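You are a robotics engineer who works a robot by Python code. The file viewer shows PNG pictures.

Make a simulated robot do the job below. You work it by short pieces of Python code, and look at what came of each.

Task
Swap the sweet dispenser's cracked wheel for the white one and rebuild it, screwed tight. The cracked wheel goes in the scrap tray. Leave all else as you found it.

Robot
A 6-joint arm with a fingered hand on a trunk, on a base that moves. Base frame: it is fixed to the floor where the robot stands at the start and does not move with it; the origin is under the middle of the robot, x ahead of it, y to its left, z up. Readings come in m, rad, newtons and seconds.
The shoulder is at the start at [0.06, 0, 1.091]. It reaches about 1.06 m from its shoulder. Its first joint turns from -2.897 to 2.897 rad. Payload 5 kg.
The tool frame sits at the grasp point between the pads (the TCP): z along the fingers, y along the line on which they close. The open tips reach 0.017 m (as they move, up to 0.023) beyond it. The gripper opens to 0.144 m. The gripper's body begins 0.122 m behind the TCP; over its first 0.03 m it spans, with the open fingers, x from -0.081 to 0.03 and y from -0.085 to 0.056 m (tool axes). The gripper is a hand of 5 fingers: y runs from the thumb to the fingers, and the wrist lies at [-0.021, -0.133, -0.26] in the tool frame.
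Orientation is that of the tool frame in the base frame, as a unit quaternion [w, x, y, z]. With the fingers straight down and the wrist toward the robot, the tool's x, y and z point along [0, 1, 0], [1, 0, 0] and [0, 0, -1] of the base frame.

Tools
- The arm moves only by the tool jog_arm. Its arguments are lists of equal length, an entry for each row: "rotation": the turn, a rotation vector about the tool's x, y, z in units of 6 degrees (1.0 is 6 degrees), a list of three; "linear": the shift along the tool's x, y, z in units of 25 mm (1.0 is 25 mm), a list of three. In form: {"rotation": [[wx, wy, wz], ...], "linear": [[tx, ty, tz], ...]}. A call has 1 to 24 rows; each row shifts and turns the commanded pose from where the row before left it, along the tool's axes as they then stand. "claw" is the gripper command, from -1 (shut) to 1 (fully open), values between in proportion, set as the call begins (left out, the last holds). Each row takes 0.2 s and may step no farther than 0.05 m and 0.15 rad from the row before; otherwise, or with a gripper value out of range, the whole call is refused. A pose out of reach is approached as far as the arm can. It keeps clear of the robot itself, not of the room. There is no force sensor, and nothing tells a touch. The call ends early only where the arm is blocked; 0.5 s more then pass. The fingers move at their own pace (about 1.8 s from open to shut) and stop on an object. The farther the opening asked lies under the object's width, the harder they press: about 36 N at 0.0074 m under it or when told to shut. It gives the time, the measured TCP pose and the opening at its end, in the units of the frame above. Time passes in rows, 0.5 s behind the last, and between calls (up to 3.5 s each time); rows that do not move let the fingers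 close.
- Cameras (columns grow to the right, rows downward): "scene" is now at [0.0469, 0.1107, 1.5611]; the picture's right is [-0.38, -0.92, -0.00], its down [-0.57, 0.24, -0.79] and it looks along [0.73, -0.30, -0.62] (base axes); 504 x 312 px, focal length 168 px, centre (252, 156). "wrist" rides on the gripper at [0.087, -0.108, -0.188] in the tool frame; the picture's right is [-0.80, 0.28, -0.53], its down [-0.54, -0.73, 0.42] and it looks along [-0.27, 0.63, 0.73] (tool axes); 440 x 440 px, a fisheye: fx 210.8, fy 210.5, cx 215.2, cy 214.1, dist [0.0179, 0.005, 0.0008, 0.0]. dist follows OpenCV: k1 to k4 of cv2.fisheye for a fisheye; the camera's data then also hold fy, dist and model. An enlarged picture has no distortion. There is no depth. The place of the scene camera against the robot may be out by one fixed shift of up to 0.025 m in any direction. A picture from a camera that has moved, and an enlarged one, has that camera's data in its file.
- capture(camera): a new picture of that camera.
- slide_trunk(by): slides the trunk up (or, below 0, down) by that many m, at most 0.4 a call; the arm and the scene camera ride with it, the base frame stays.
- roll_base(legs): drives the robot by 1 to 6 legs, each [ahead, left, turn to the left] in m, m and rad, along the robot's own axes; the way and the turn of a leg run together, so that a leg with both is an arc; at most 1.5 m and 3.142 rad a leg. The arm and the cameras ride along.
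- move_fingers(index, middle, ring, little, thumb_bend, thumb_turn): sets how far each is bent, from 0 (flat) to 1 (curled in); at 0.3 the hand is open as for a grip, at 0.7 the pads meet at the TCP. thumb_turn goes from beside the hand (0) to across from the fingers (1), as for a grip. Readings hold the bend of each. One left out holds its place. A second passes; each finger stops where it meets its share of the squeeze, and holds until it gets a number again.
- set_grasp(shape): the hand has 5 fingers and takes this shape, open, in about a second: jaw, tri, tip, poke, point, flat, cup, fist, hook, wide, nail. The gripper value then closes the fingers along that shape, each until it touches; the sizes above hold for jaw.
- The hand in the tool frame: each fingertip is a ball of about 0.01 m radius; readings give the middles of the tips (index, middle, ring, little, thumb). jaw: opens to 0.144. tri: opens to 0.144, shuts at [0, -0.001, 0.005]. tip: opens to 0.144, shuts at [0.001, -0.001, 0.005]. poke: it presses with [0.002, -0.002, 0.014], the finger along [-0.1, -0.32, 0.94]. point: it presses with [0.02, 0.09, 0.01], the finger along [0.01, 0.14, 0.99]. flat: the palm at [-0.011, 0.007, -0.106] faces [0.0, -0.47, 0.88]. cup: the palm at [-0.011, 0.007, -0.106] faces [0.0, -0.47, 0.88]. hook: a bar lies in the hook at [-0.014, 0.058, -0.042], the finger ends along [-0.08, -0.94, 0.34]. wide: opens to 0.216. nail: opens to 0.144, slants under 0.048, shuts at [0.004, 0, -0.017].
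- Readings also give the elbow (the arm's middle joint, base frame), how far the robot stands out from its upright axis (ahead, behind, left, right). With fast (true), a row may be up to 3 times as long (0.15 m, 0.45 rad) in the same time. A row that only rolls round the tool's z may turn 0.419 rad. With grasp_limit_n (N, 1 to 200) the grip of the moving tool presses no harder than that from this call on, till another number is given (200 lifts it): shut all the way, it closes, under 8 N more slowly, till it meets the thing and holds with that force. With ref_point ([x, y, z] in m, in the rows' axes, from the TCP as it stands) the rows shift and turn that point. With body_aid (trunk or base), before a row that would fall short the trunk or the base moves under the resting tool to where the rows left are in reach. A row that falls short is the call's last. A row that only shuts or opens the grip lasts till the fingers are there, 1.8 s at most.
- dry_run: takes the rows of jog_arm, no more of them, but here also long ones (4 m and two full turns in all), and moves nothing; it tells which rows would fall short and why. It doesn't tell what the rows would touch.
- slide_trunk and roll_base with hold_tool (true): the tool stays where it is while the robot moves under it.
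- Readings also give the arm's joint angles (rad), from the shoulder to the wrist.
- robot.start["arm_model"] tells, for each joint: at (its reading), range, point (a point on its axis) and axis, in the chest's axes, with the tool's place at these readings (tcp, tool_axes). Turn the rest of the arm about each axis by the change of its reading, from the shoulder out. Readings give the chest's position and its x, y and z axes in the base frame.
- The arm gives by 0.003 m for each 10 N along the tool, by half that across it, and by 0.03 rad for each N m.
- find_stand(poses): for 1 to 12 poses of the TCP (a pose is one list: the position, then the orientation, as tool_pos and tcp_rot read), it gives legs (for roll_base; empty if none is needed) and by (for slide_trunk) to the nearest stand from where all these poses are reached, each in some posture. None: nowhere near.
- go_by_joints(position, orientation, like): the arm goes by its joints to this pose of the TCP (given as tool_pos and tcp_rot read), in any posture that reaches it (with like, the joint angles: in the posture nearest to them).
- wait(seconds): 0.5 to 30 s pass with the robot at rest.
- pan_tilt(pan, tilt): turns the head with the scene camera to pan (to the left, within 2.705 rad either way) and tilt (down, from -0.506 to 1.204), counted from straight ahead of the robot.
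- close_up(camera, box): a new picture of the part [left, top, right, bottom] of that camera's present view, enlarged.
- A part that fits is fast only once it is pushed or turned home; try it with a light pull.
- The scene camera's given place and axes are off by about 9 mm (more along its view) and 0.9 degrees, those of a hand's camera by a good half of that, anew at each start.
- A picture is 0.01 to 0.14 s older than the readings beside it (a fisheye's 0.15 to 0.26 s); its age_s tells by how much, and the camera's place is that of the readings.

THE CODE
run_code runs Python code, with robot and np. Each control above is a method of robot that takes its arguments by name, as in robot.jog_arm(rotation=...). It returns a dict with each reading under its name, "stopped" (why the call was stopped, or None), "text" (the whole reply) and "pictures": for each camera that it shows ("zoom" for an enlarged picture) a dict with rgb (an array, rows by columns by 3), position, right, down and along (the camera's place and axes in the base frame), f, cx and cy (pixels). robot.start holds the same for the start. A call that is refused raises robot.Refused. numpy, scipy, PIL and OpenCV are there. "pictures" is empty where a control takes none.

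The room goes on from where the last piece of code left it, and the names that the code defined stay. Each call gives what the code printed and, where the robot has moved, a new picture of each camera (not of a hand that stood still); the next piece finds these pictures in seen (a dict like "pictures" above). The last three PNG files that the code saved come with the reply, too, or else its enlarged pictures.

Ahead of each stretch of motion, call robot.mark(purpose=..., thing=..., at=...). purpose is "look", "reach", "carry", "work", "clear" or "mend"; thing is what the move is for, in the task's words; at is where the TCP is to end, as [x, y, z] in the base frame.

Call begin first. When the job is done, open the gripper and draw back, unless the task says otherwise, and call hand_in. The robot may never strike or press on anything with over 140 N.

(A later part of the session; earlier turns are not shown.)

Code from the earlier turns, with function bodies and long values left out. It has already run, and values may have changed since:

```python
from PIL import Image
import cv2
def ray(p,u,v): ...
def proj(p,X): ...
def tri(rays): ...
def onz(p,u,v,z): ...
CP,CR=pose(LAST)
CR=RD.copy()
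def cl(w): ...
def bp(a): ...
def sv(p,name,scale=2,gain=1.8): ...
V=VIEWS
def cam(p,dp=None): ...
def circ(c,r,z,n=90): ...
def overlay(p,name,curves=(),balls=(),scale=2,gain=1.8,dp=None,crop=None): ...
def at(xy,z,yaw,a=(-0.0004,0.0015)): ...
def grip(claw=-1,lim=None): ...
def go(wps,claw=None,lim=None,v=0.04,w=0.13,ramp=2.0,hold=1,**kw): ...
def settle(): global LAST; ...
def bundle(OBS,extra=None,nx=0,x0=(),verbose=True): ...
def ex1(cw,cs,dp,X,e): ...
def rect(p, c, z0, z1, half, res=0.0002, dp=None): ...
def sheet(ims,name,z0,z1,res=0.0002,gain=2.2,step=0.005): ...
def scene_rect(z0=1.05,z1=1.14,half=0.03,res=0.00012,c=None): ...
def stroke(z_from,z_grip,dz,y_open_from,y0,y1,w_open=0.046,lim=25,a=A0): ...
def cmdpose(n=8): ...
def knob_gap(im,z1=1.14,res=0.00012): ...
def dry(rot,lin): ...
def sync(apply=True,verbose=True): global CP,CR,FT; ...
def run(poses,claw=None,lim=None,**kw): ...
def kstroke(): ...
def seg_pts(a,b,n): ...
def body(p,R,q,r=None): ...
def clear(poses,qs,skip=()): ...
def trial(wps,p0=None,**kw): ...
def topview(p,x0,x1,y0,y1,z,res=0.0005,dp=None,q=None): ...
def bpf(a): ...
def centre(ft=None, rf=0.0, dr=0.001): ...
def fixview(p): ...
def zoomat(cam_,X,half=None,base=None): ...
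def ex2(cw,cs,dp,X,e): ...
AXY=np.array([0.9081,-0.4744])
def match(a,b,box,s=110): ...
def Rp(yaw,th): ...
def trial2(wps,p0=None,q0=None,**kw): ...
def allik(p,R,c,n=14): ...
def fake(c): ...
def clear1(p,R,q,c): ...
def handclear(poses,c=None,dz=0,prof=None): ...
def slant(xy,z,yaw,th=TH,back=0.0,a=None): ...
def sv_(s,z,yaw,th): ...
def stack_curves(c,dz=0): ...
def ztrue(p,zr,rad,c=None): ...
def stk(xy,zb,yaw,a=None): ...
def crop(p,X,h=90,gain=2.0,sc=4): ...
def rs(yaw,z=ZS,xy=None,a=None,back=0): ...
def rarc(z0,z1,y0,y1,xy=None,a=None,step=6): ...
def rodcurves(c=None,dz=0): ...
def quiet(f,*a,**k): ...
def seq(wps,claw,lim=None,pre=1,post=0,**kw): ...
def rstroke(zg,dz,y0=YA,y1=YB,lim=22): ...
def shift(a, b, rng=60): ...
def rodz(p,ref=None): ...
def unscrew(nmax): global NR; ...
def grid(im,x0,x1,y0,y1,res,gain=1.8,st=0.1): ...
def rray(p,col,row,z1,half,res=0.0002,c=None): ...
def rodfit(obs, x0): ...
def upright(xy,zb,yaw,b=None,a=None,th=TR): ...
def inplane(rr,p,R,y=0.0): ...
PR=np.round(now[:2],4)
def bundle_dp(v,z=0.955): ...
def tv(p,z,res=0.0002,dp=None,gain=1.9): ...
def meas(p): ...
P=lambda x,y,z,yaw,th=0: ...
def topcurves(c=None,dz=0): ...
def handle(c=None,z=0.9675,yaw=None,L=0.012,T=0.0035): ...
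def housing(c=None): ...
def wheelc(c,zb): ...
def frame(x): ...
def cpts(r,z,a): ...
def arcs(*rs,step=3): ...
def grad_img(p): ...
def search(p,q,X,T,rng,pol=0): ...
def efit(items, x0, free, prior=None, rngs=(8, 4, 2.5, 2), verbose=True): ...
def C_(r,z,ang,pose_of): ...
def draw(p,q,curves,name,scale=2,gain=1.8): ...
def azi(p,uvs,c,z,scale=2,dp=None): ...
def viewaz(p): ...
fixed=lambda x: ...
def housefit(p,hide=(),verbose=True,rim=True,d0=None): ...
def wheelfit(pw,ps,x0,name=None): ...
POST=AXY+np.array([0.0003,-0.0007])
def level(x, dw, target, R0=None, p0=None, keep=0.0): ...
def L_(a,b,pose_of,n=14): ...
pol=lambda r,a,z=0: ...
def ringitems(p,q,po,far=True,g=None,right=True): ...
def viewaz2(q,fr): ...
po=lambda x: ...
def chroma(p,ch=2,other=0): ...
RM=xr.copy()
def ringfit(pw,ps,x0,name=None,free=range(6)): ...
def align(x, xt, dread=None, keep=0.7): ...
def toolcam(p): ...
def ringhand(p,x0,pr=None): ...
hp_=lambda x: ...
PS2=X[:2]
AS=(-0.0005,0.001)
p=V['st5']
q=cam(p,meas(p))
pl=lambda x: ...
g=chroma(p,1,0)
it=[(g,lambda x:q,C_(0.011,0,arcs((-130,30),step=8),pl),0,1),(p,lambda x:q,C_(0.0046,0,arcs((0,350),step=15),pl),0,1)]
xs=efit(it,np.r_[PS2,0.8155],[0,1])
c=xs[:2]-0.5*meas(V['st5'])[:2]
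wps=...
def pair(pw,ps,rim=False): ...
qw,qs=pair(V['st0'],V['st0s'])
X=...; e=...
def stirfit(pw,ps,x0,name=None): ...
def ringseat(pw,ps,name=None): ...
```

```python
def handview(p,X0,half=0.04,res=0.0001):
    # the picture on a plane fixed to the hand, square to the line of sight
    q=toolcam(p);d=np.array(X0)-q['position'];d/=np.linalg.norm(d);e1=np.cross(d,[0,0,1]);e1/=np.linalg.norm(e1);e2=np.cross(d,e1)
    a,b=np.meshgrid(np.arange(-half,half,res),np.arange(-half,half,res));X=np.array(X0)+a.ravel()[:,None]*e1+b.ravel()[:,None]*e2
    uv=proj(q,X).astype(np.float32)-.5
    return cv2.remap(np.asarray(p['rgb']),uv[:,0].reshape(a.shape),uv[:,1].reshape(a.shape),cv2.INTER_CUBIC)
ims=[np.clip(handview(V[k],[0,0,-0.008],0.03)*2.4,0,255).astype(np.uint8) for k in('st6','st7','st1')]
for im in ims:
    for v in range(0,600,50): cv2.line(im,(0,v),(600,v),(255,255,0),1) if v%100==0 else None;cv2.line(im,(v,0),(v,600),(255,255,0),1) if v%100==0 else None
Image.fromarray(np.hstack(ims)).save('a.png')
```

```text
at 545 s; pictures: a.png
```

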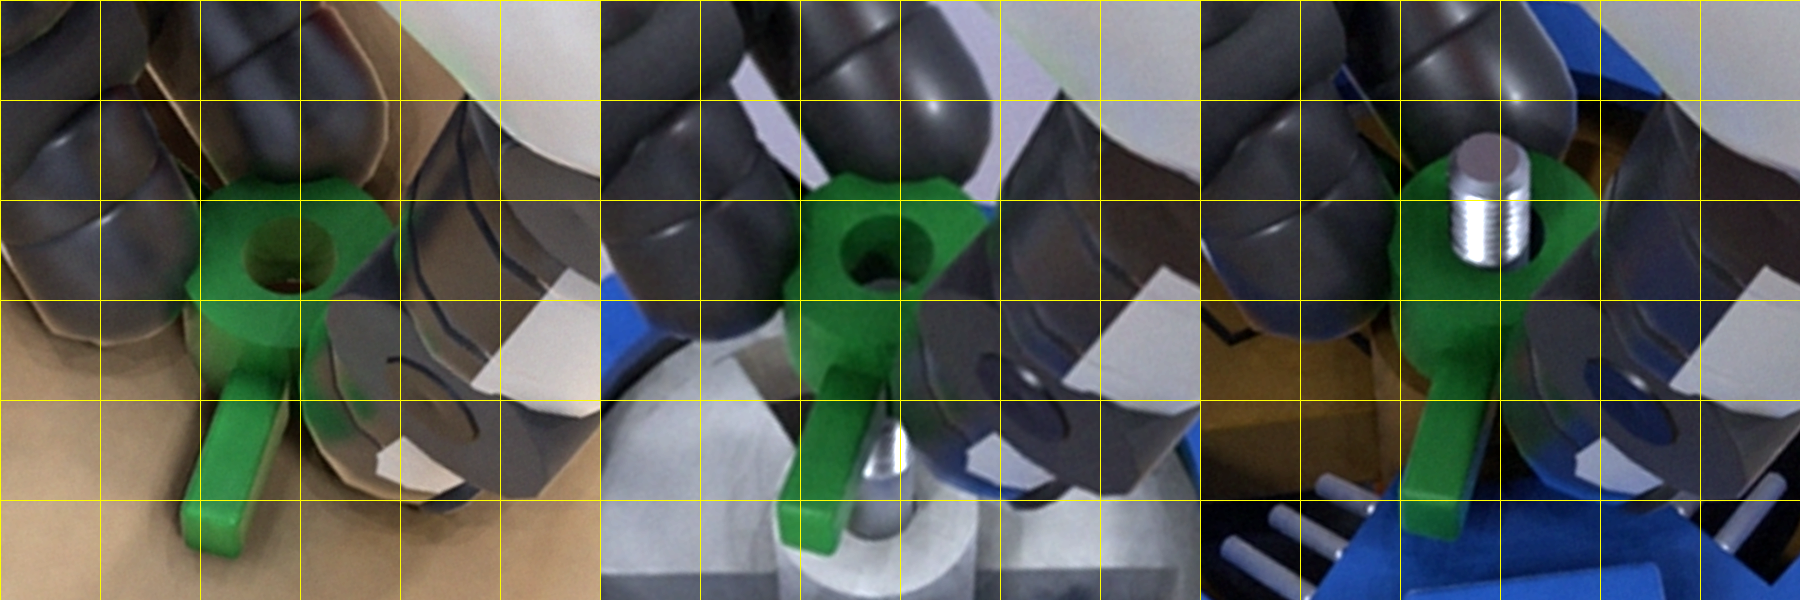

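```python
p1=CP+np.array([-0.0013,0.0004,-0.004])
r=go([(p1,CR,0.003),(p1+[0,0,-0.010],CR,0.003)],hold=0);W=settle();print(FT[[0,1,4]])
V['st8']=zoomat('wrist',np.r_[AXY,0.985],50);V['st8s']=zoomat('scene',np.r_[AXY,0.99])
ims=[np.clip(handview(V[k],[0,0,-0.008],0.03)*2.4,0,255).astype(np.uint8) for k in('st7','st8')]
Image.fromarray(np.hstack(ims)).save('a.png')
sheet([rect(V[k],AXY,0.93,1.05,0.05,0.00015) for k in('st7s','st8s')],'b.png',0.93,1.05,0.00015)
```

```text
rows 6 max dq 0.01 err 0.0000 min|j6| 0.91 end q [ 0.3479  0.6804  0.      1.3628  0.4722  0.9137 -1.5512]
t 546.8 pos [ 0.9069 -0.4733  0.9998] yaw 29.9 tilt 0.11 w 0.0118 err mm [0.9 1.4 0.5] rot err deg [ 0.08 -0.07 -0.09] stopped None
  sync: shift mm [ 0.    0.02 -0.01] turn deg [-0.  0. -0.] rms 0.25 ->  [ 0.906  -0.4747  0.9993] yaw 29.99 reading-start mm [0.9 1.4 0.5]
[[ 0.012   0.015   0.0051]
 [-0.0128  0.0148  0.0051]
 [ 0.0011 -0.017   0.0041]]
at 547 s; pictures: scene, wrist, a.png, b.png
```

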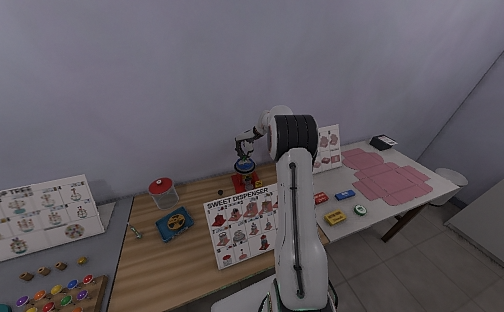

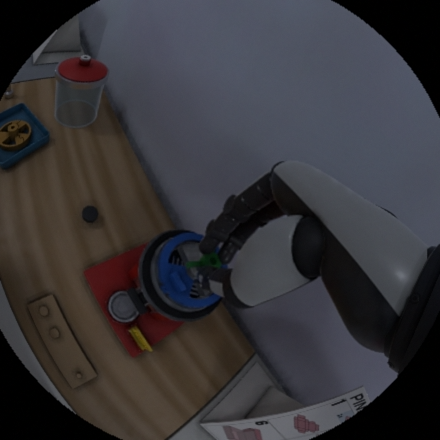

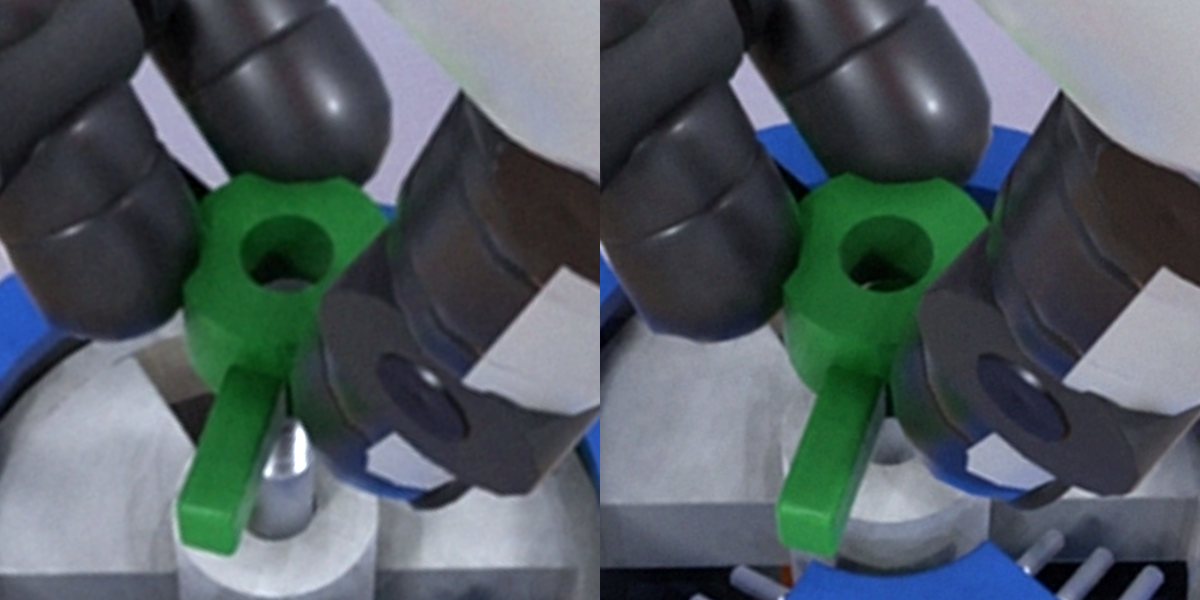

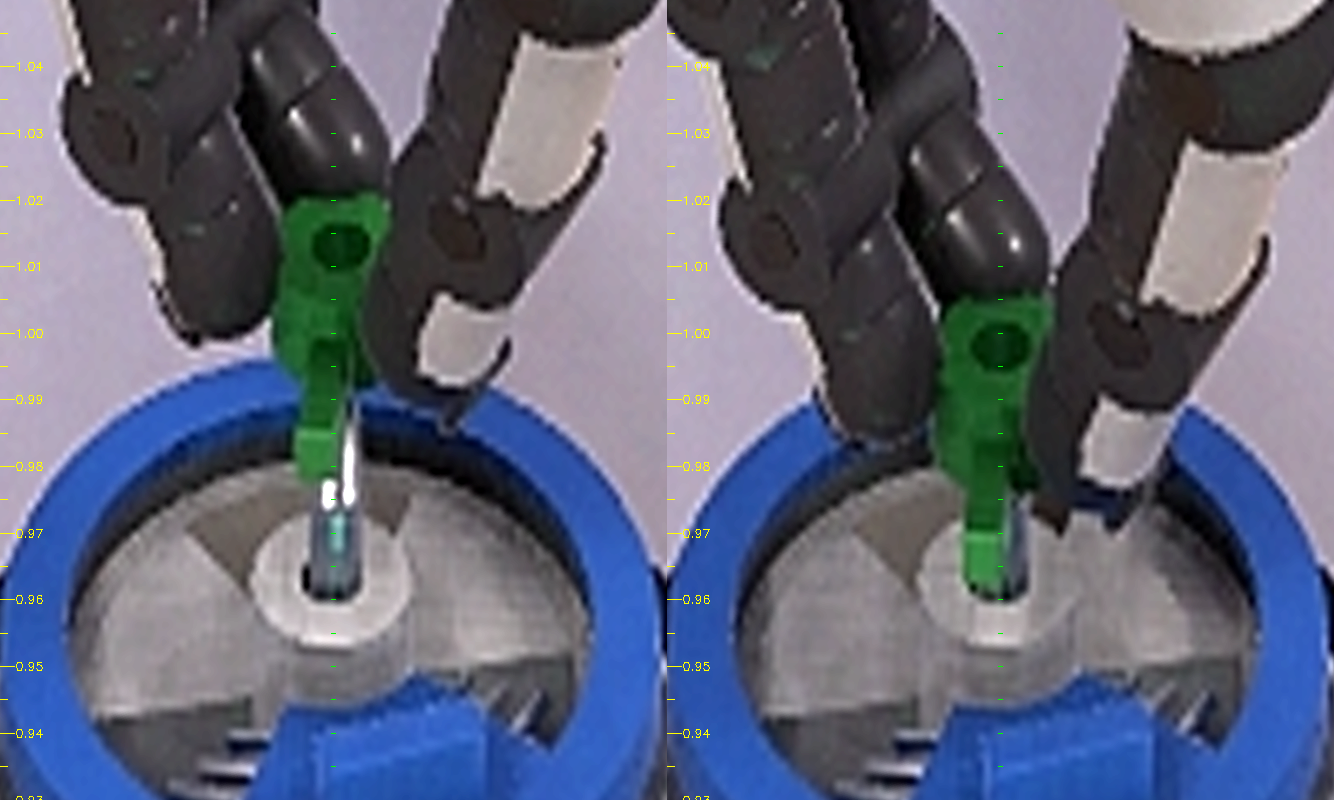

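```python
r=go([(np.r_[CP[:2]+[0.0005,0],0.977],CR)],v=0.006,hold=0);print(FT[[0,1,4]])
robot.mark(purpose='clear',thing='stirrer',at=[CP[0],CP[1],1.02])
r=grip(cl(0.03));W=settle()
V['st9']=zoomat('wrist',np.r_[AXY,0.97],50);V['st9s']=zoomat('scene',np.r_[AXY,0.99])
sheet([rect(V[k],AXY,0.93,1.05,0.05,0.00015) for k in('st0s','st9s')],'b.png',0.93,1.05,0.00015);sv(V['st9'],'a.png',2)
# where the rod stands
pw=V['rod_pk_w2'];qw=cam(pw,meas(pw));ps=V['rodpk_s3']
print(onz(qw,378/2,193/2,0.930),onz(qw,428/2,388/2,0.8865),(lambda o,d:o+d*(0.8865-o[2])/d[2])(*rray(ps,217,377,0.96,0.04,c=PR)))
for yw in (-15,0,15):
    wps=[at(AXY,1.02,30,(0,0))+(0.02,),at([0.885,-0.33],1.05,15,(0,0)),at([0.80,-0.05],1.03,yw,(0,0)),at(PR,0.99,yw,(0,0)),at(PR,0.92,yw,(0,0)),at(PR,0.878,yw,(0,0))]
    print(yw,trial(wps))
```

```text
rows 5 max dq 0.01 err 0.0000 min|j6| 0.88 end q [ 0.3476  0.7083  0.      1.3749  0.5099  0.878  -1.5786]
t 548.7 pos [ 0.9075 -0.4737  0.9782] yaw 29.9 tilt 0.16 w 0.0119 err mm [1.  1.  1.2] rot err deg [ 0.02 -0.17 -0.09] stopped None
  sync: shift mm [ 0.13 -0.02  0.08] turn deg [-0.   -0.    0.02] rms 0.22 ->  [ 0.9066 -0.4747  0.9771] yaw 30.01 reading-start mm [0.9 1.  1.1]
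[[ 0.0132  0.0141  0.0049]
 [-0.0128  0.0152  0.0049]
 [ 0.0001 -0.018   0.0039]]
t 550.2 pos [ 0.9071 -0.4735  0.9754] yaw 29.9 tilt 0.11 w 0.0313 err mm [ 0.5  1.2 -1.7] rot err deg [ 0.08 -0.07 -0.11] stopped None
  sync: shift mm [-0.12  0.02  0.  ] turn deg [-0.   -0.   -0.02] rms 0.23 ->  [ 0.9065 -0.4747  0.9771] yaw 29.99 reading-start mm [ 0.6  1.2 -1.7]
[0.7486 0.1312 0.93  ] [0.7492 0.1317 0.8865] [0.7497 0.1276 0.8865]
-15 ('rows 22 dq 0.37 err 0.0000 j6 0.44', {'card': 0.148, 'wall': 0.031, 'disp': 0.087, 'stack': 0.081, 'rod': 0.072, 'rodpark': 0.027, 'ring': 0.271}, array([-0.87,  0.86,  0.  ,  1.39, -1.11,  0.93,  1.48]))
0 ('rows 22 dq 0.28 err 0.0000 j6 0.43', {'card': 0.146, 'wall': 0.031, 'disp': 0.087, 'stack': 0.069, 'rod': 0.072, 'rodpark': 0.027, 'ring': 0.275}, array([-0.83,  0.79,  0.  ,  1.5 , -1.11,  0.68,  1.39]))
15 ('rows 22 dq 0.22 err 0.0000 j6 0.42', {'card': 0.145, 'wall': 0.031, 'disp': 0.087, 'stack': 0.062, 'rod': 0.072, 'rodpark': 0.027, 'ring': 0.274}, array([-0.78,  0.75,  0.  ,  1.58, -1.05,  0.44,  1.22]))
at 551 s; pictures: scene, wrist, b.png, a.png
```

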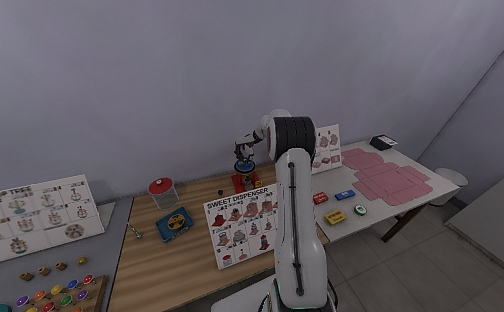

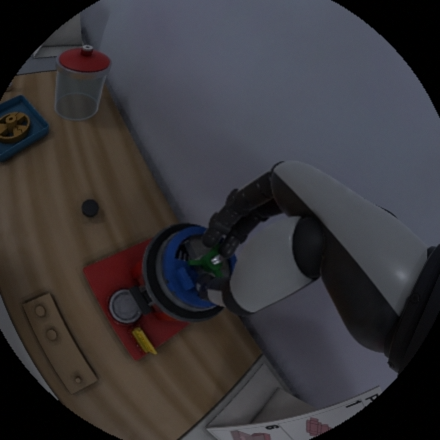

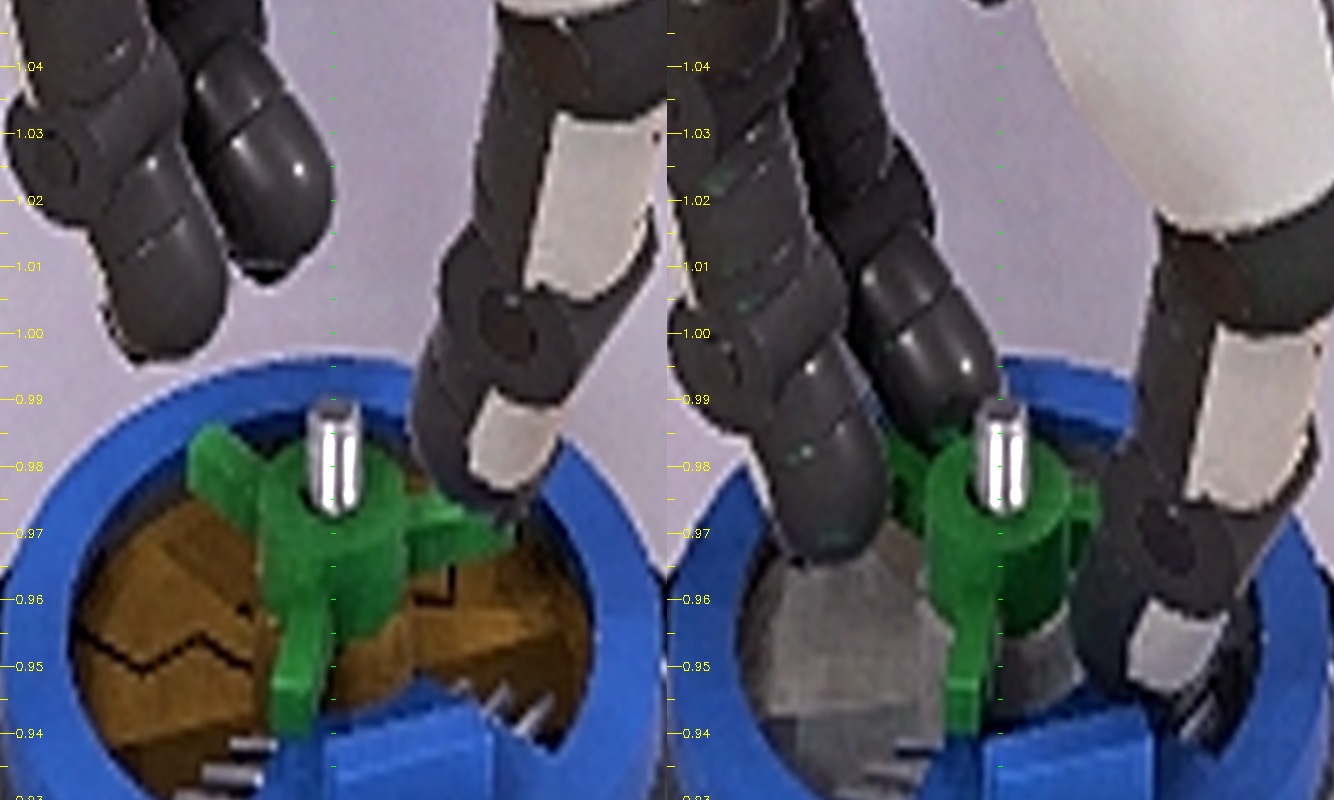

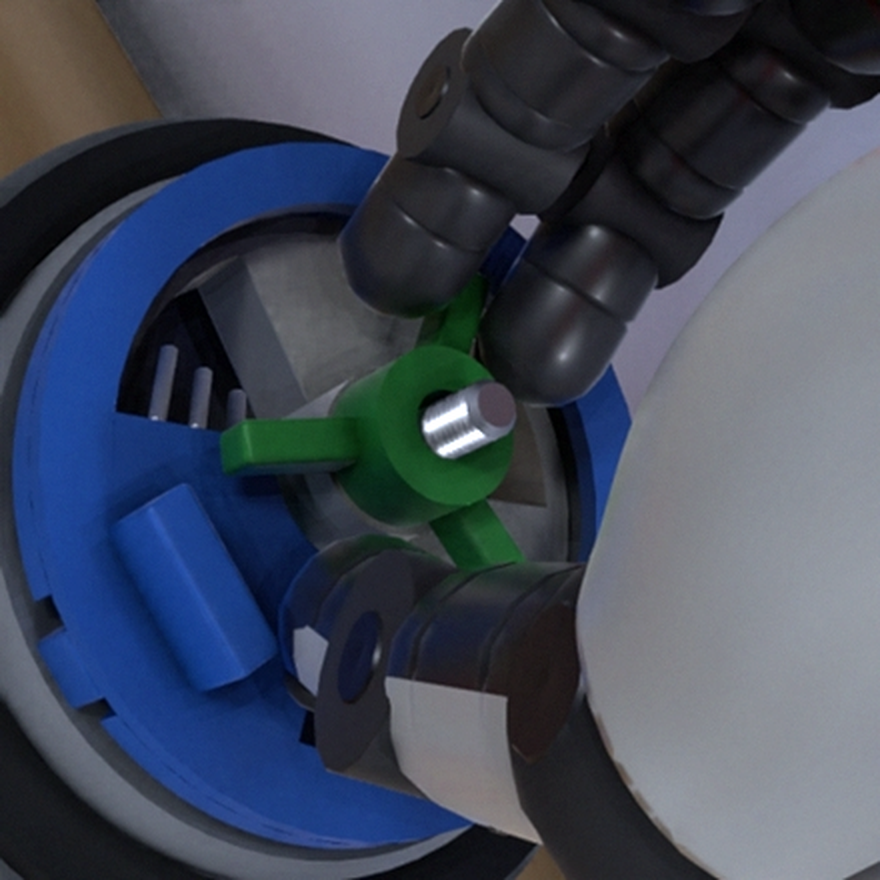

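```python
PR2=np.array([0.749,0.130]);YR=0
robot.mark(purpose='reach',thing='centre rod',at=[PR2[0],PR2[1],0.878])
r=go([at(AXY,1.02,30,(0,0))+(0.02,),at([0.885,-0.33],1.05,15,(0,0)),at([0.80,-0.05],1.03,YR,(0,0)),at(PR2,0.995,YR,(0,0)),at(PR2,0.94,YR,(0,0))+(0.025,)],hold=0)
W=settle()
V['rp0']=zoomat('wrist',np.r_[PR2,0.87],55);p=V['rp0'];overlay(p,'a.png',rodcurves(PR2,dz=0.8-0.9755),scale=2,dp=meas(p))
V['asm_s']=zoomat('scene',np.r_[AXY,0.98]);sv(V['asm_s'],'b.png',3)
```

```text
rows 22 max dq 0.27 err 0.0000 min|j6| 0.43 end q [-0.8318  0.6904  0.      1.5066 -1.0246  0.7527  1.2389]
t 556.3 pos [0.7487 0.1328 0.9392] yaw 0.2 tilt 0.16 w 0.0313 err mm [-0.3  2.8 -0.8] rot err deg [0.   0.16 0.16] stopped None
  sync: shift mm [ 0.21  0.04 -0.37] turn deg [-0.   -0.02 -0.  ] rms 0.26 ->  [0.7492 0.13   0.9396] yaw -0.00 reading-start mm [-0.5  2.8 -0.4]
at 557 s; pictures: scene, wrist, a.png, b.png
```

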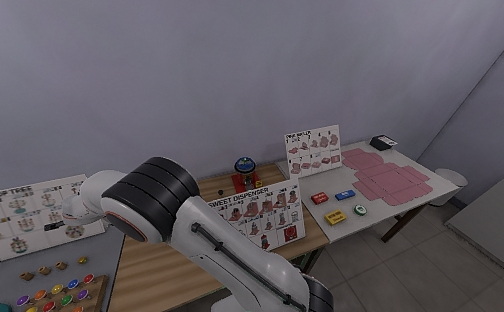

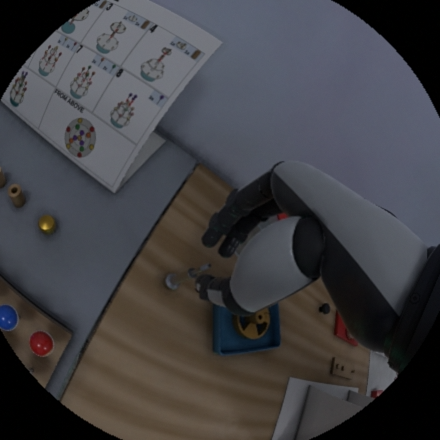

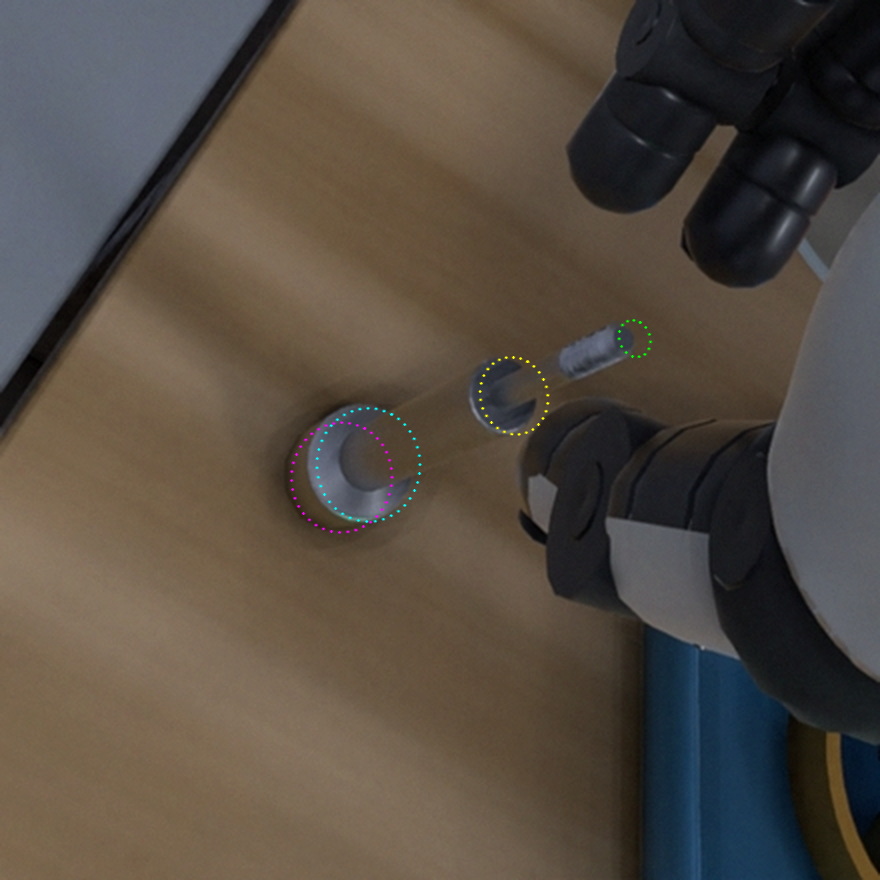

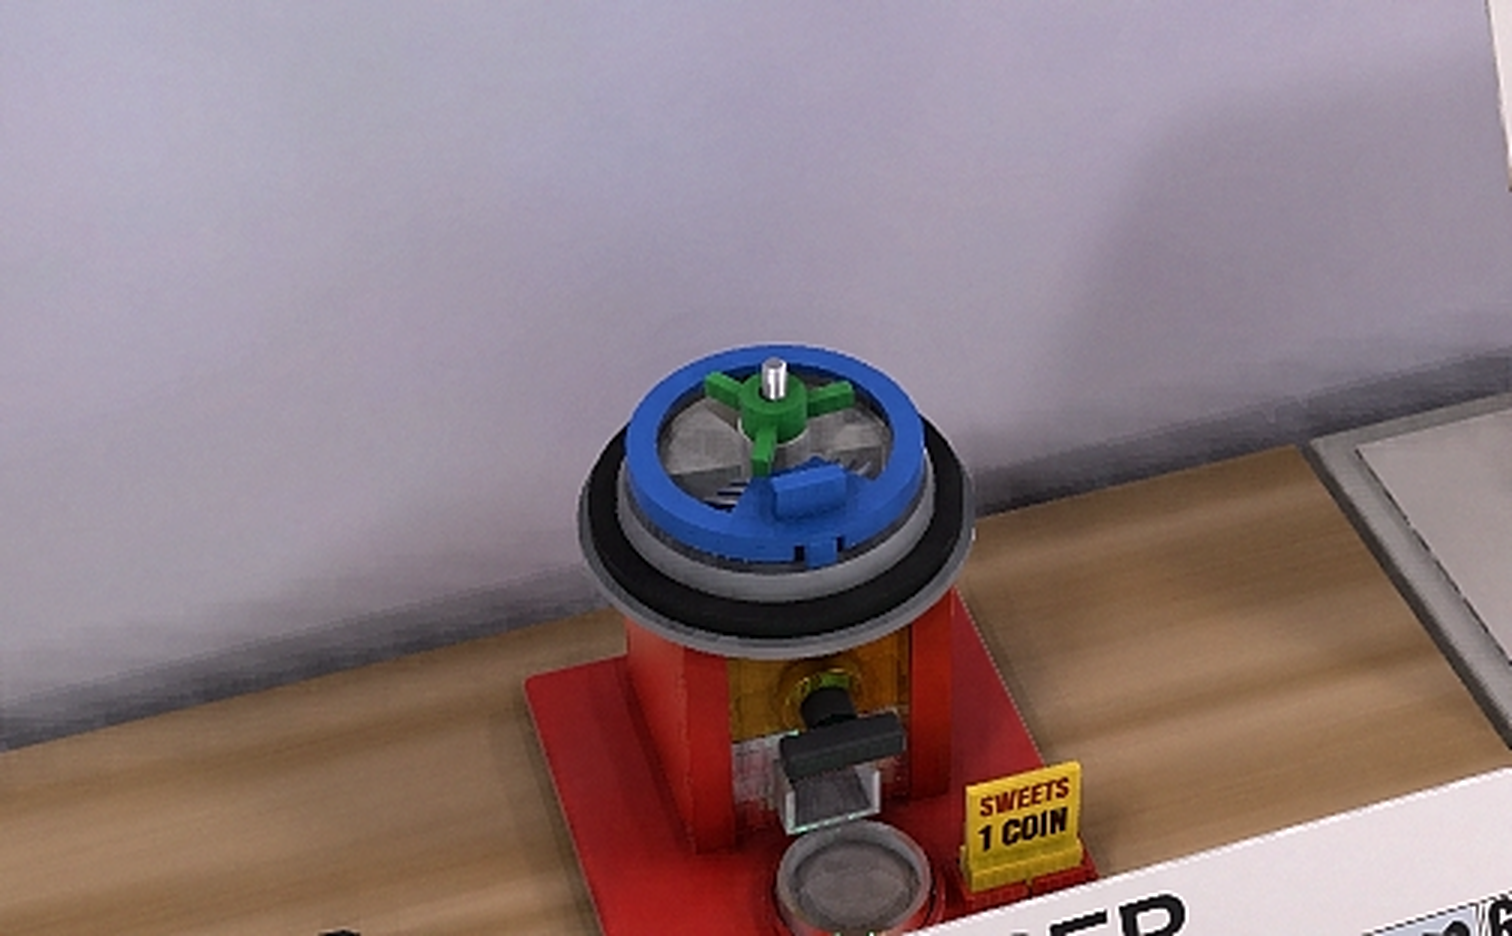

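```python
q=cam(V['rp0'],meas(V['rp0']));print(onz(q,620/2,341/2,0.930),onz(q,504/2,396/2,0.8865))
PR3=np.array([0.7492,0.1312])
r=go([at(PR3,0.878,YR,(0,0.0005))],v=0.018,hold=0)
r=grip(-1,12);W=settle();sync();print(FT[[0,1,4]],centre())
V['rp1']=zoomat('wrist',np.r_[PR3,0.86],62);p=V['rp1'];overlay(p,'a.png',rodcurves(PR3,dz=0.8-0.9755),scale=2,dp=meas(p),gain=2.4)
```

```text
[0.747  0.1326 0.93  ] [0.7479 0.1319 0.8865]
rows 5 max dq 0.04 err 0.0000 min|j6| 0.67 end q [-0.8305  0.7827  0.      1.5163 -1.1136  0.6739  1.3966]
t 558.1 pos [0.7508 0.132  0.8794] yaw 0.2 tilt 0.16 w 0.0313 err mm [2.1 0.8 1.4] rot err deg [-0.    0.16  0.16] stopped None
  sync: shift mm [-0.12  0.03  0.07] turn deg [-0.03  0.01 -0.04] rms 0.24 ->  [0.7486 0.1312 0.8781] yaw -0.04 reading-start mm [2.2 0.8 1.3]
t 559.8 pos [0.7506 0.1321 0.8799] yaw 0.2 tilt 0.16 w 0.0017 err mm [2.  0.9 1.8] rot err deg [0.03 0.15 0.2 ] stopped None
  sync: shift mm [-0.   0.1 -0. ] turn deg [ 0. -0. -0.] rms 0.22 ->  [0.7486 0.1313 0.8781] yaw -0.04 reading-start mm [2.  0.8 1.8]
  sync: shift mm [-0.  0. -0.] turn deg [0. 0. 0.] rms 0.22 ->  [0.7486 0.1313 0.8781] yaw -0.04 reading-start mm [2.  0.7 1.3]
[[ 0.0128  0.011   0.0049]
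 [-0.0122  0.011   0.0059]
 [ 0.0008 -0.013   0.0039]] [0.0003 0.0029 0.0149]
at 560 s; pictures: scene, wrist, a.png
```

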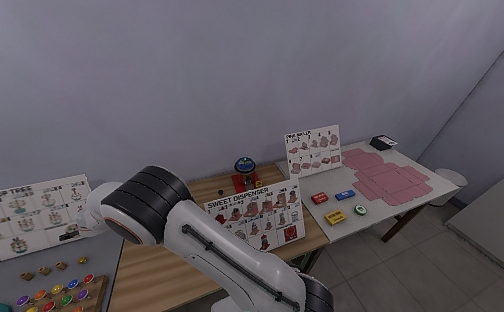

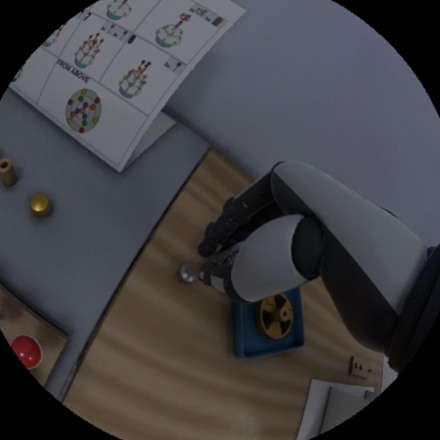

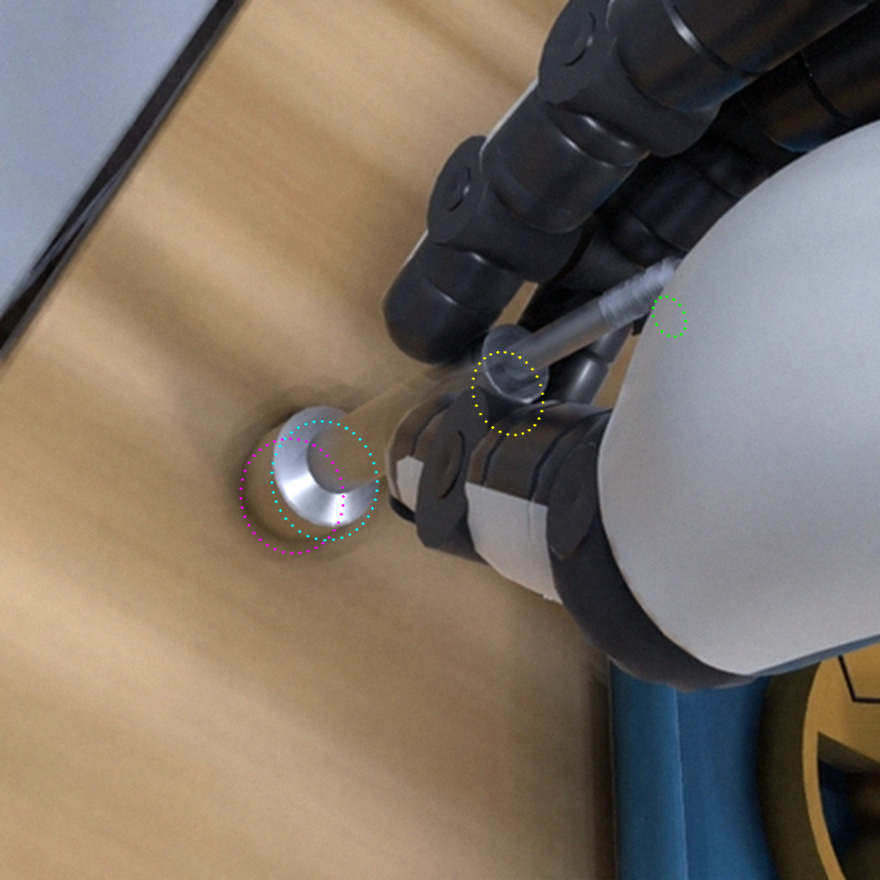

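```python
AR=(0.0003,0.0018);YI=-15
robot.mark(purpose='carry',thing='centre rod',at=[AXY[0],AXY[1],1.06])
c=(CP+CR@np.r_[AR,0])[:2]
wps=[at(c,0.91,YR,AR)+(0.015,),at(c+[0.005,-0.02],1.02,YR,AR),at([0.81,-0.12],1.09,-8,AR),at([0.89,-0.38],1.10,YI,AR),at(POST,1.097,YI,AR),at(POST,1.079,YI,AR)+(0.01,)]
print(trial(wps))
r=go(wps,hold=0);W=settle();print(FT[[0,1,4]],centre())
V['rp2']=zoomat('wrist',np.r_[AXY,1.0],62);V['rp2s']=zoomat('scene',np.r_[AXY,1.01]);p=V['rp2']
overlay(p,'a.png',rodcurves(AXY,dz=0.9995-0.9755),scale=2,dp=meas(p),gain=2.1)
sheet([rect(V['rp2s'],AXY,0.95,1.12,0.04,0.00018)],'b.png',0.95,1.12,0.00018)
```

```text
('rows 24 dq 0.12 err 0.0000 j6 0.61', {'card': 0.166, 'wall': 0.07, 'disp': 0.179, 'stack': 0.07, 'rod': 0.157, 'rodpark': 0.033, 'ring': 0.28}, array([ 0.21,  0.45,  0.  ,  1.52, -0.21,  0.61, -0.07]))
rows 24 max dq 0.12 err 0.0000 min|j6| 0.61 end q [ 0.2101  0.4467  0.      1.5218 -0.2125  0.612  -0.0669]
t 566.1 pos [ 0.9077 -0.4731  1.0791] yaw -15.0 tilt 0.26 w 0.0039 err mm [1.1 1.8 0.1] rot err deg [ 0.23 -0.11  0.05] stopped None
  sync: shift mm [ 0.29  0.02 -0.66] turn deg [ 0.04  0.05 -0.  ] rms 0.22 ->  [ 0.9069 -0.4749  1.0783] yaw -15.00 reading-start mm [0.8 1.8 0.8]
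[[ 0.013   0.0113  0.0051]
 [-0.0129  0.0098  0.0051]
 [-0.0001 -0.012   0.0041]] [0.0004 0.0037 0.0147]
at 567 s; pictures: scene, wrist, a.png, b.png
```

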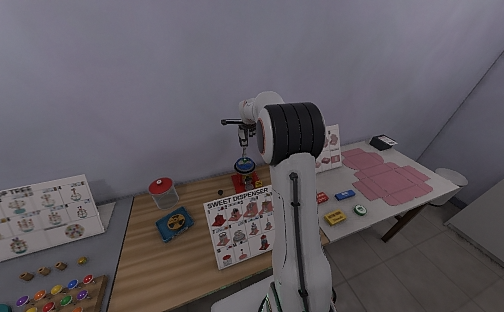

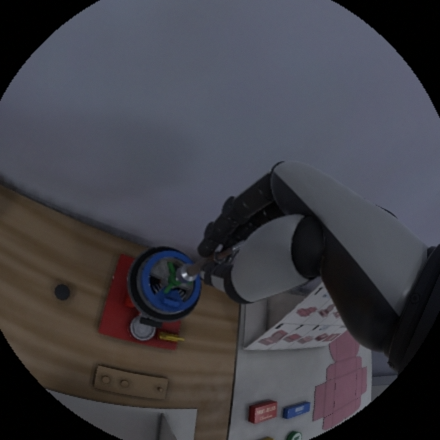

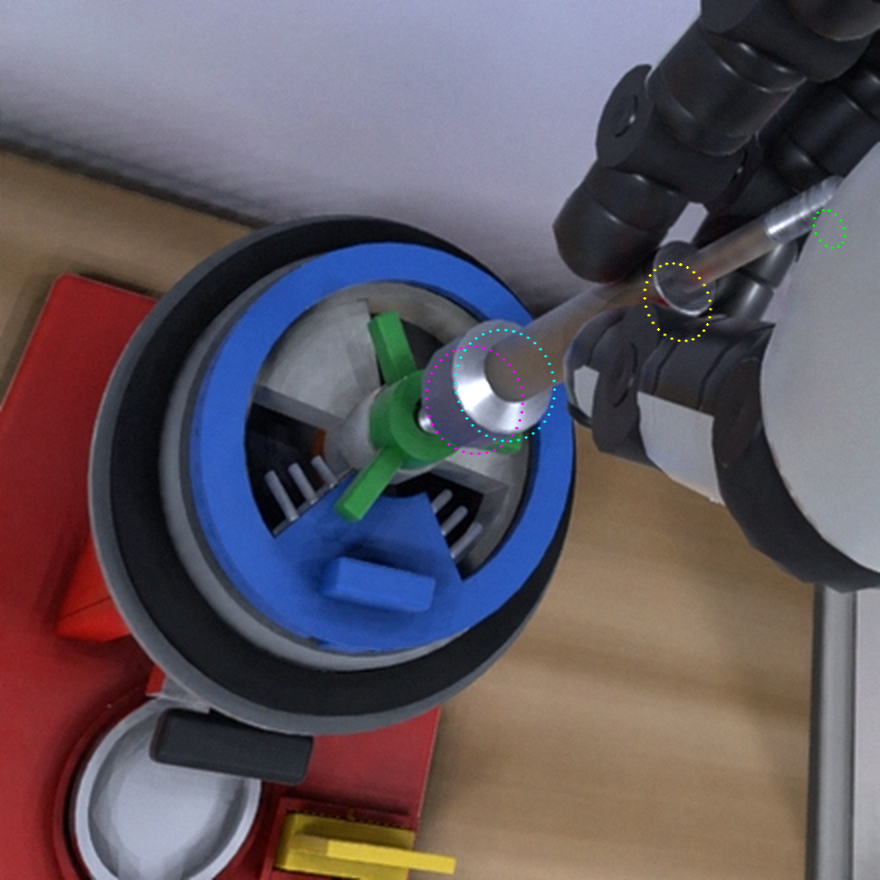

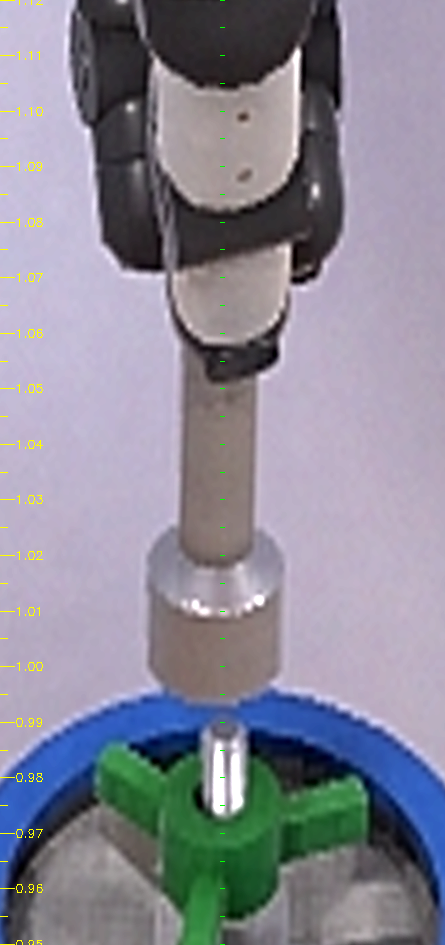

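```python
def S_(r,h0,h1,side,pose_of,camf,n=12):
    def m(x):
        o,R=pose_of(x);a=R[:,2];X=o+np.linspace(h0,h1,n)[:,None]*a;d=X.mean(0)-camf(x)['position'];e=np.cross(d,a);e/=np.linalg.norm(e)
        return X+side*r*e,np.tile(a,(n,1))
    return m
p5=lambda x:frame(x[:5])
def rodfit2(pw,ps,x0,name=None):
    qw,qs=pair(pw,ps);cw=lambda x:qw;cs=lambda x:qs;az=viewaz(pw);azs=viewaz(ps)
    it=[(pw,cw,C_(0.0121,0.0162,arcs((az-110,az+110),step=8),p5),0,1),(pw,cw,C_(0.0068,0.0865,arcs((az-30,az+90),step=10),p5),0,1),
        (pw,cw,S_(0.0027,0.095,0.108,1,p5,cw),0,1),(pw,cw,S_(0.0027,0.095,0.108,-1,p5,cw),0,1),(pw,cw,S_(0.0068,0.028,0.05,-1,p5,cw),0,1)]
    it2=[(ps,cs,S_(r,h0,h1,s,p5,cs),0,1) for r,h0,h1 in((0.012,0.002,0.014),(0.0068,0.03,0.052)) for s in(1,-1)]+[(ps,cs,C_(0.0118,0,arcs((azs-60,azs+60),step=8),p5),0,1)]
    x=efit(it+it2,x0,range(5),rngs=(5,3,2,2))
    print(' rod bottom off axis mm',np.round((x[:2]-AXY)*1000,2),'z %.4f'%x[2],'tilt deg',np.round(np.degrees(x[3:5]),2))
    # post (scene) and stirrer hub (both)
    v=lambda x:frame(np.r_[x[:2],0,0,0]);g=chroma(pw,1,0);g2=chroma(ps,1,0)
    h=efit([(g,cw,S_(0.011,0.9705,0.975,s,v,cw,8),0,1) for s in(1,-1)]+[(g2,cs,S_(0.011,0.971,0.976,s,v,cs,8),0,1) for s in(1,-1)],AXY,[0,1],rngs=(4,3,2))
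    print(' stirrer hub',np.round((h-AXY)*1000,2))
    if name:
        a=draw(pw,qw,[t[2](x)[0] for t in it]+[circ(POST,0.011,0.9765,30)],None,3)[200:900,450:1320];b=draw(ps,qs,[t[2](x)[0] for t in it2]+[circ(POST,0.004,0.988,12)],None,6)[650:1350,1190:1890]
        Image.fromarray(np.hstack([a,b])).save(name)
    return x
xr2=rodfit2(V['rp2'],V['rp2s'],[AXY[0]+0.001,AXY[1]+0.001,1.0005,0.01,0.025],'a.png')
qw,_=housefit(V['rp2'],rim=False,verbose=False);dpw=np.r_[qw['position']-cam(V['rp2'])['position'],0,0,0]
sheet([rect(V['rp2'],POST,0.93,1.12,0.03,0.0002,dp=dpw),rect(V['rp2s'],POST,0.93,1.12,0.03,0.0002,dp=np.r_[0.0001,-0.0004,0.0003,0,0,0])],'b.png',0.93,1.12,0.0002)
```

```text
cam shifts [0.1 1.1 1.4] [ 0.1 -0.4  0.3] reading [0.9 1.8 1.1]
 fit ['28:0.54/0.54', '13:0.02/0.22', '12:0.63/0.63', '12:-0.60/0.60', '11:-0.25/0.25', '10:-0.24/0.50', '12:0.26/0.26', '11:0.55/0.55', '12:1.05/1.05', '16:-0.43/0.43']
 rod bottom off axis mm [-0.14  1.32] z 1.0024 tilt deg [0.94 1.97]
 fit ['8:-0.23/0.23', '8:0.50/0.50', '8:-1.28/1.28', '8:-0.03/0.03']
 stirrer hub [ 0.76 -0.07]
at 567 s; pictures: a.png, b.png
```

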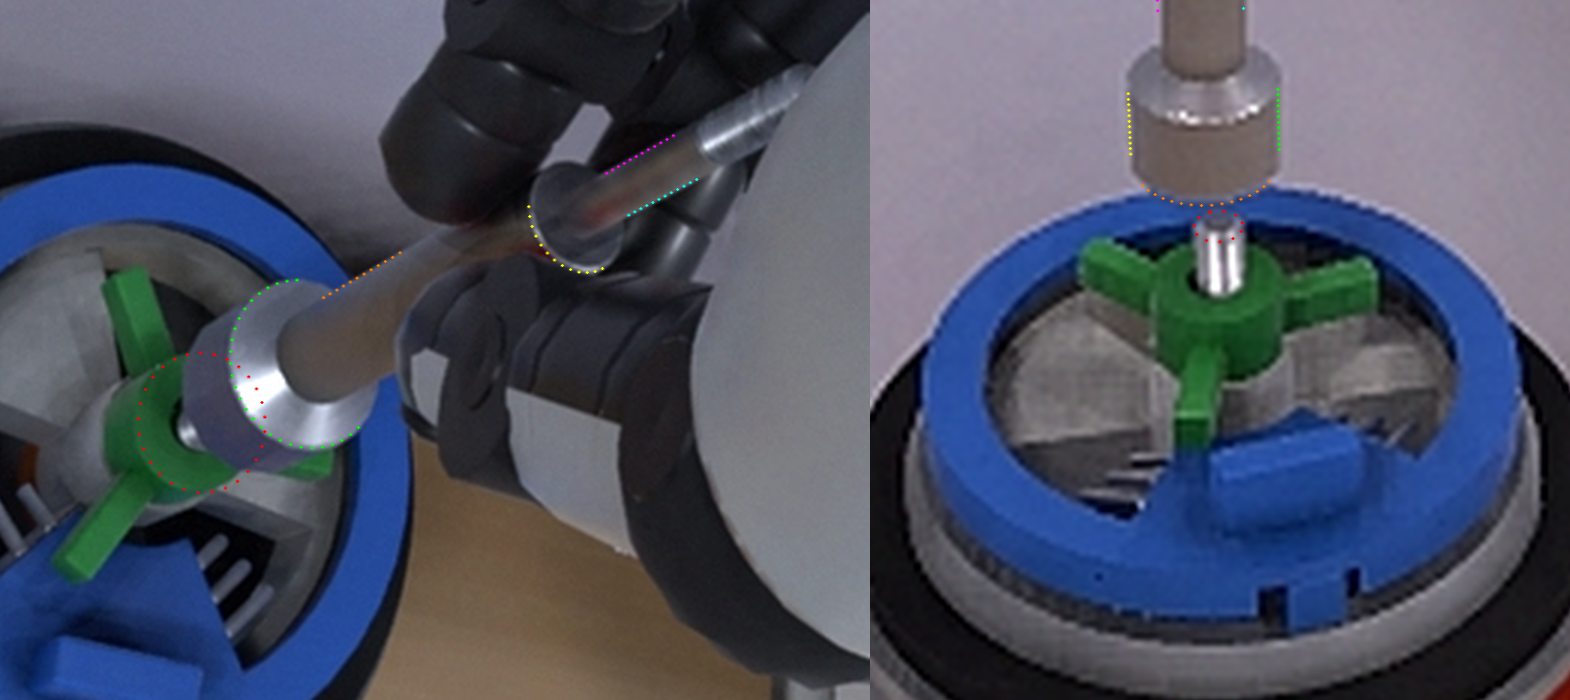

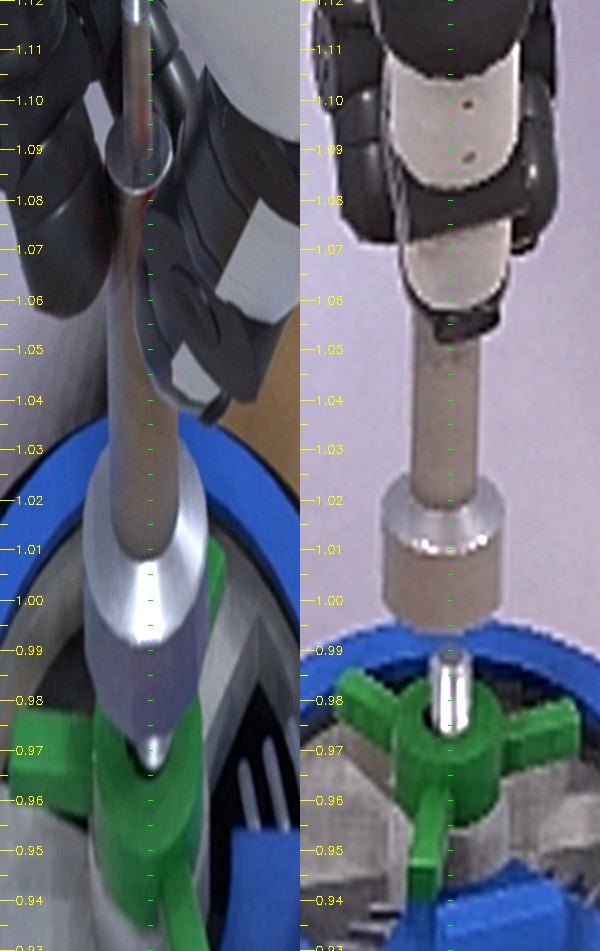

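```python
xa=np.r_[xr2[:5],0];XT=np.r_[xr2[0]+0.0000,xr2[1]-0.0018,0.9925,0,0,0]
t=align(xa,XT,keep=0.5);print(t[0]-CP)
r=go([t],v=0.004,w=0.02,hold=0);W=settle();print(FT[[0,1,4]])
V['rp3']=zoomat('wrist',np.r_[AXY,1.0],62);V['rp3s']=zoomat('scene',np.r_[AXY,1.01])
xr3=rodfit2(V['rp3'],V['rp3s'],XT[:5],'a.png')
def both(kw,ks,name,z0=0.93,z1=1.12):
    qw,_=housefit(V[kw],rim=False,verbose=False);dpw=np.r_[qw['position']-cam(V[kw])['position'],0,0,0]
    _,ds=housefit(V[ks],rim=False,verbose=False)
    sheet([rect(V[kw],POST,z0,z1,0.03,0.0002,dp=dpw),rect(V[ks],POST,z0,z1,0.03,0.0002,dp=np.r_[ds,0,0,0])],name,z0,z1,0.0002)
both('rp3','rp3s','b.png')
```

```text
[-0.0022  0.0004 -0.0095]
rows 4 max dq 0.03 err 0.0000 min|j6| 0.52 end q [ 0.2     0.4283  0.      1.586  -0.23    0.5171  0.0007]
t 567.7 pos [ 0.9052 -0.4744  1.0691] yaw -14.9 tilt 2.11 w 0.0039 err mm [0.5 0.1 0.2] rot err deg [-0.16  0.1   0.04] stopped None
  sync: shift mm [ 0.06  0.04 -0.14] turn deg [ 0.   -0.02  0.02] rms 0.25 ->  [ 0.9047 -0.4745  1.0687] yaw -14.98 reading-start mm [0.5 0.1 0.4]
[[ 0.0129  0.0111  0.0051]
 [-0.0131  0.0101  0.005 ]
 [-0.0001 -0.0119  0.0042]]
 cam shifts [-2.1 -0.2  1.5] [ 0.1 -0.5  0.3] reading [0.4 0.1 0.4]
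 fit ['28:0.26/0.47', '13:-0.05/0.20', '12:0.31/0.31', '12:-0.82/0.82', '12:-0.02/0.02', '12:-0.01/0.01', '12:-0.26/0.26', '10:-0.02/0.03', '12:0.35/0.35', '13:-0.04/0.20']
 rod bottom off axis mm [-2.07 -0.4 ] z 0.9936 tilt deg [0.19 0.04]
 fit ['8:-0.02/0.02', '-', '8:-1.07/1.07', '8:1.19/1.19']
 stirrer hub [0.16 0.36]
at 568 s; pictures: scene, wrist, a.png, b.png
```

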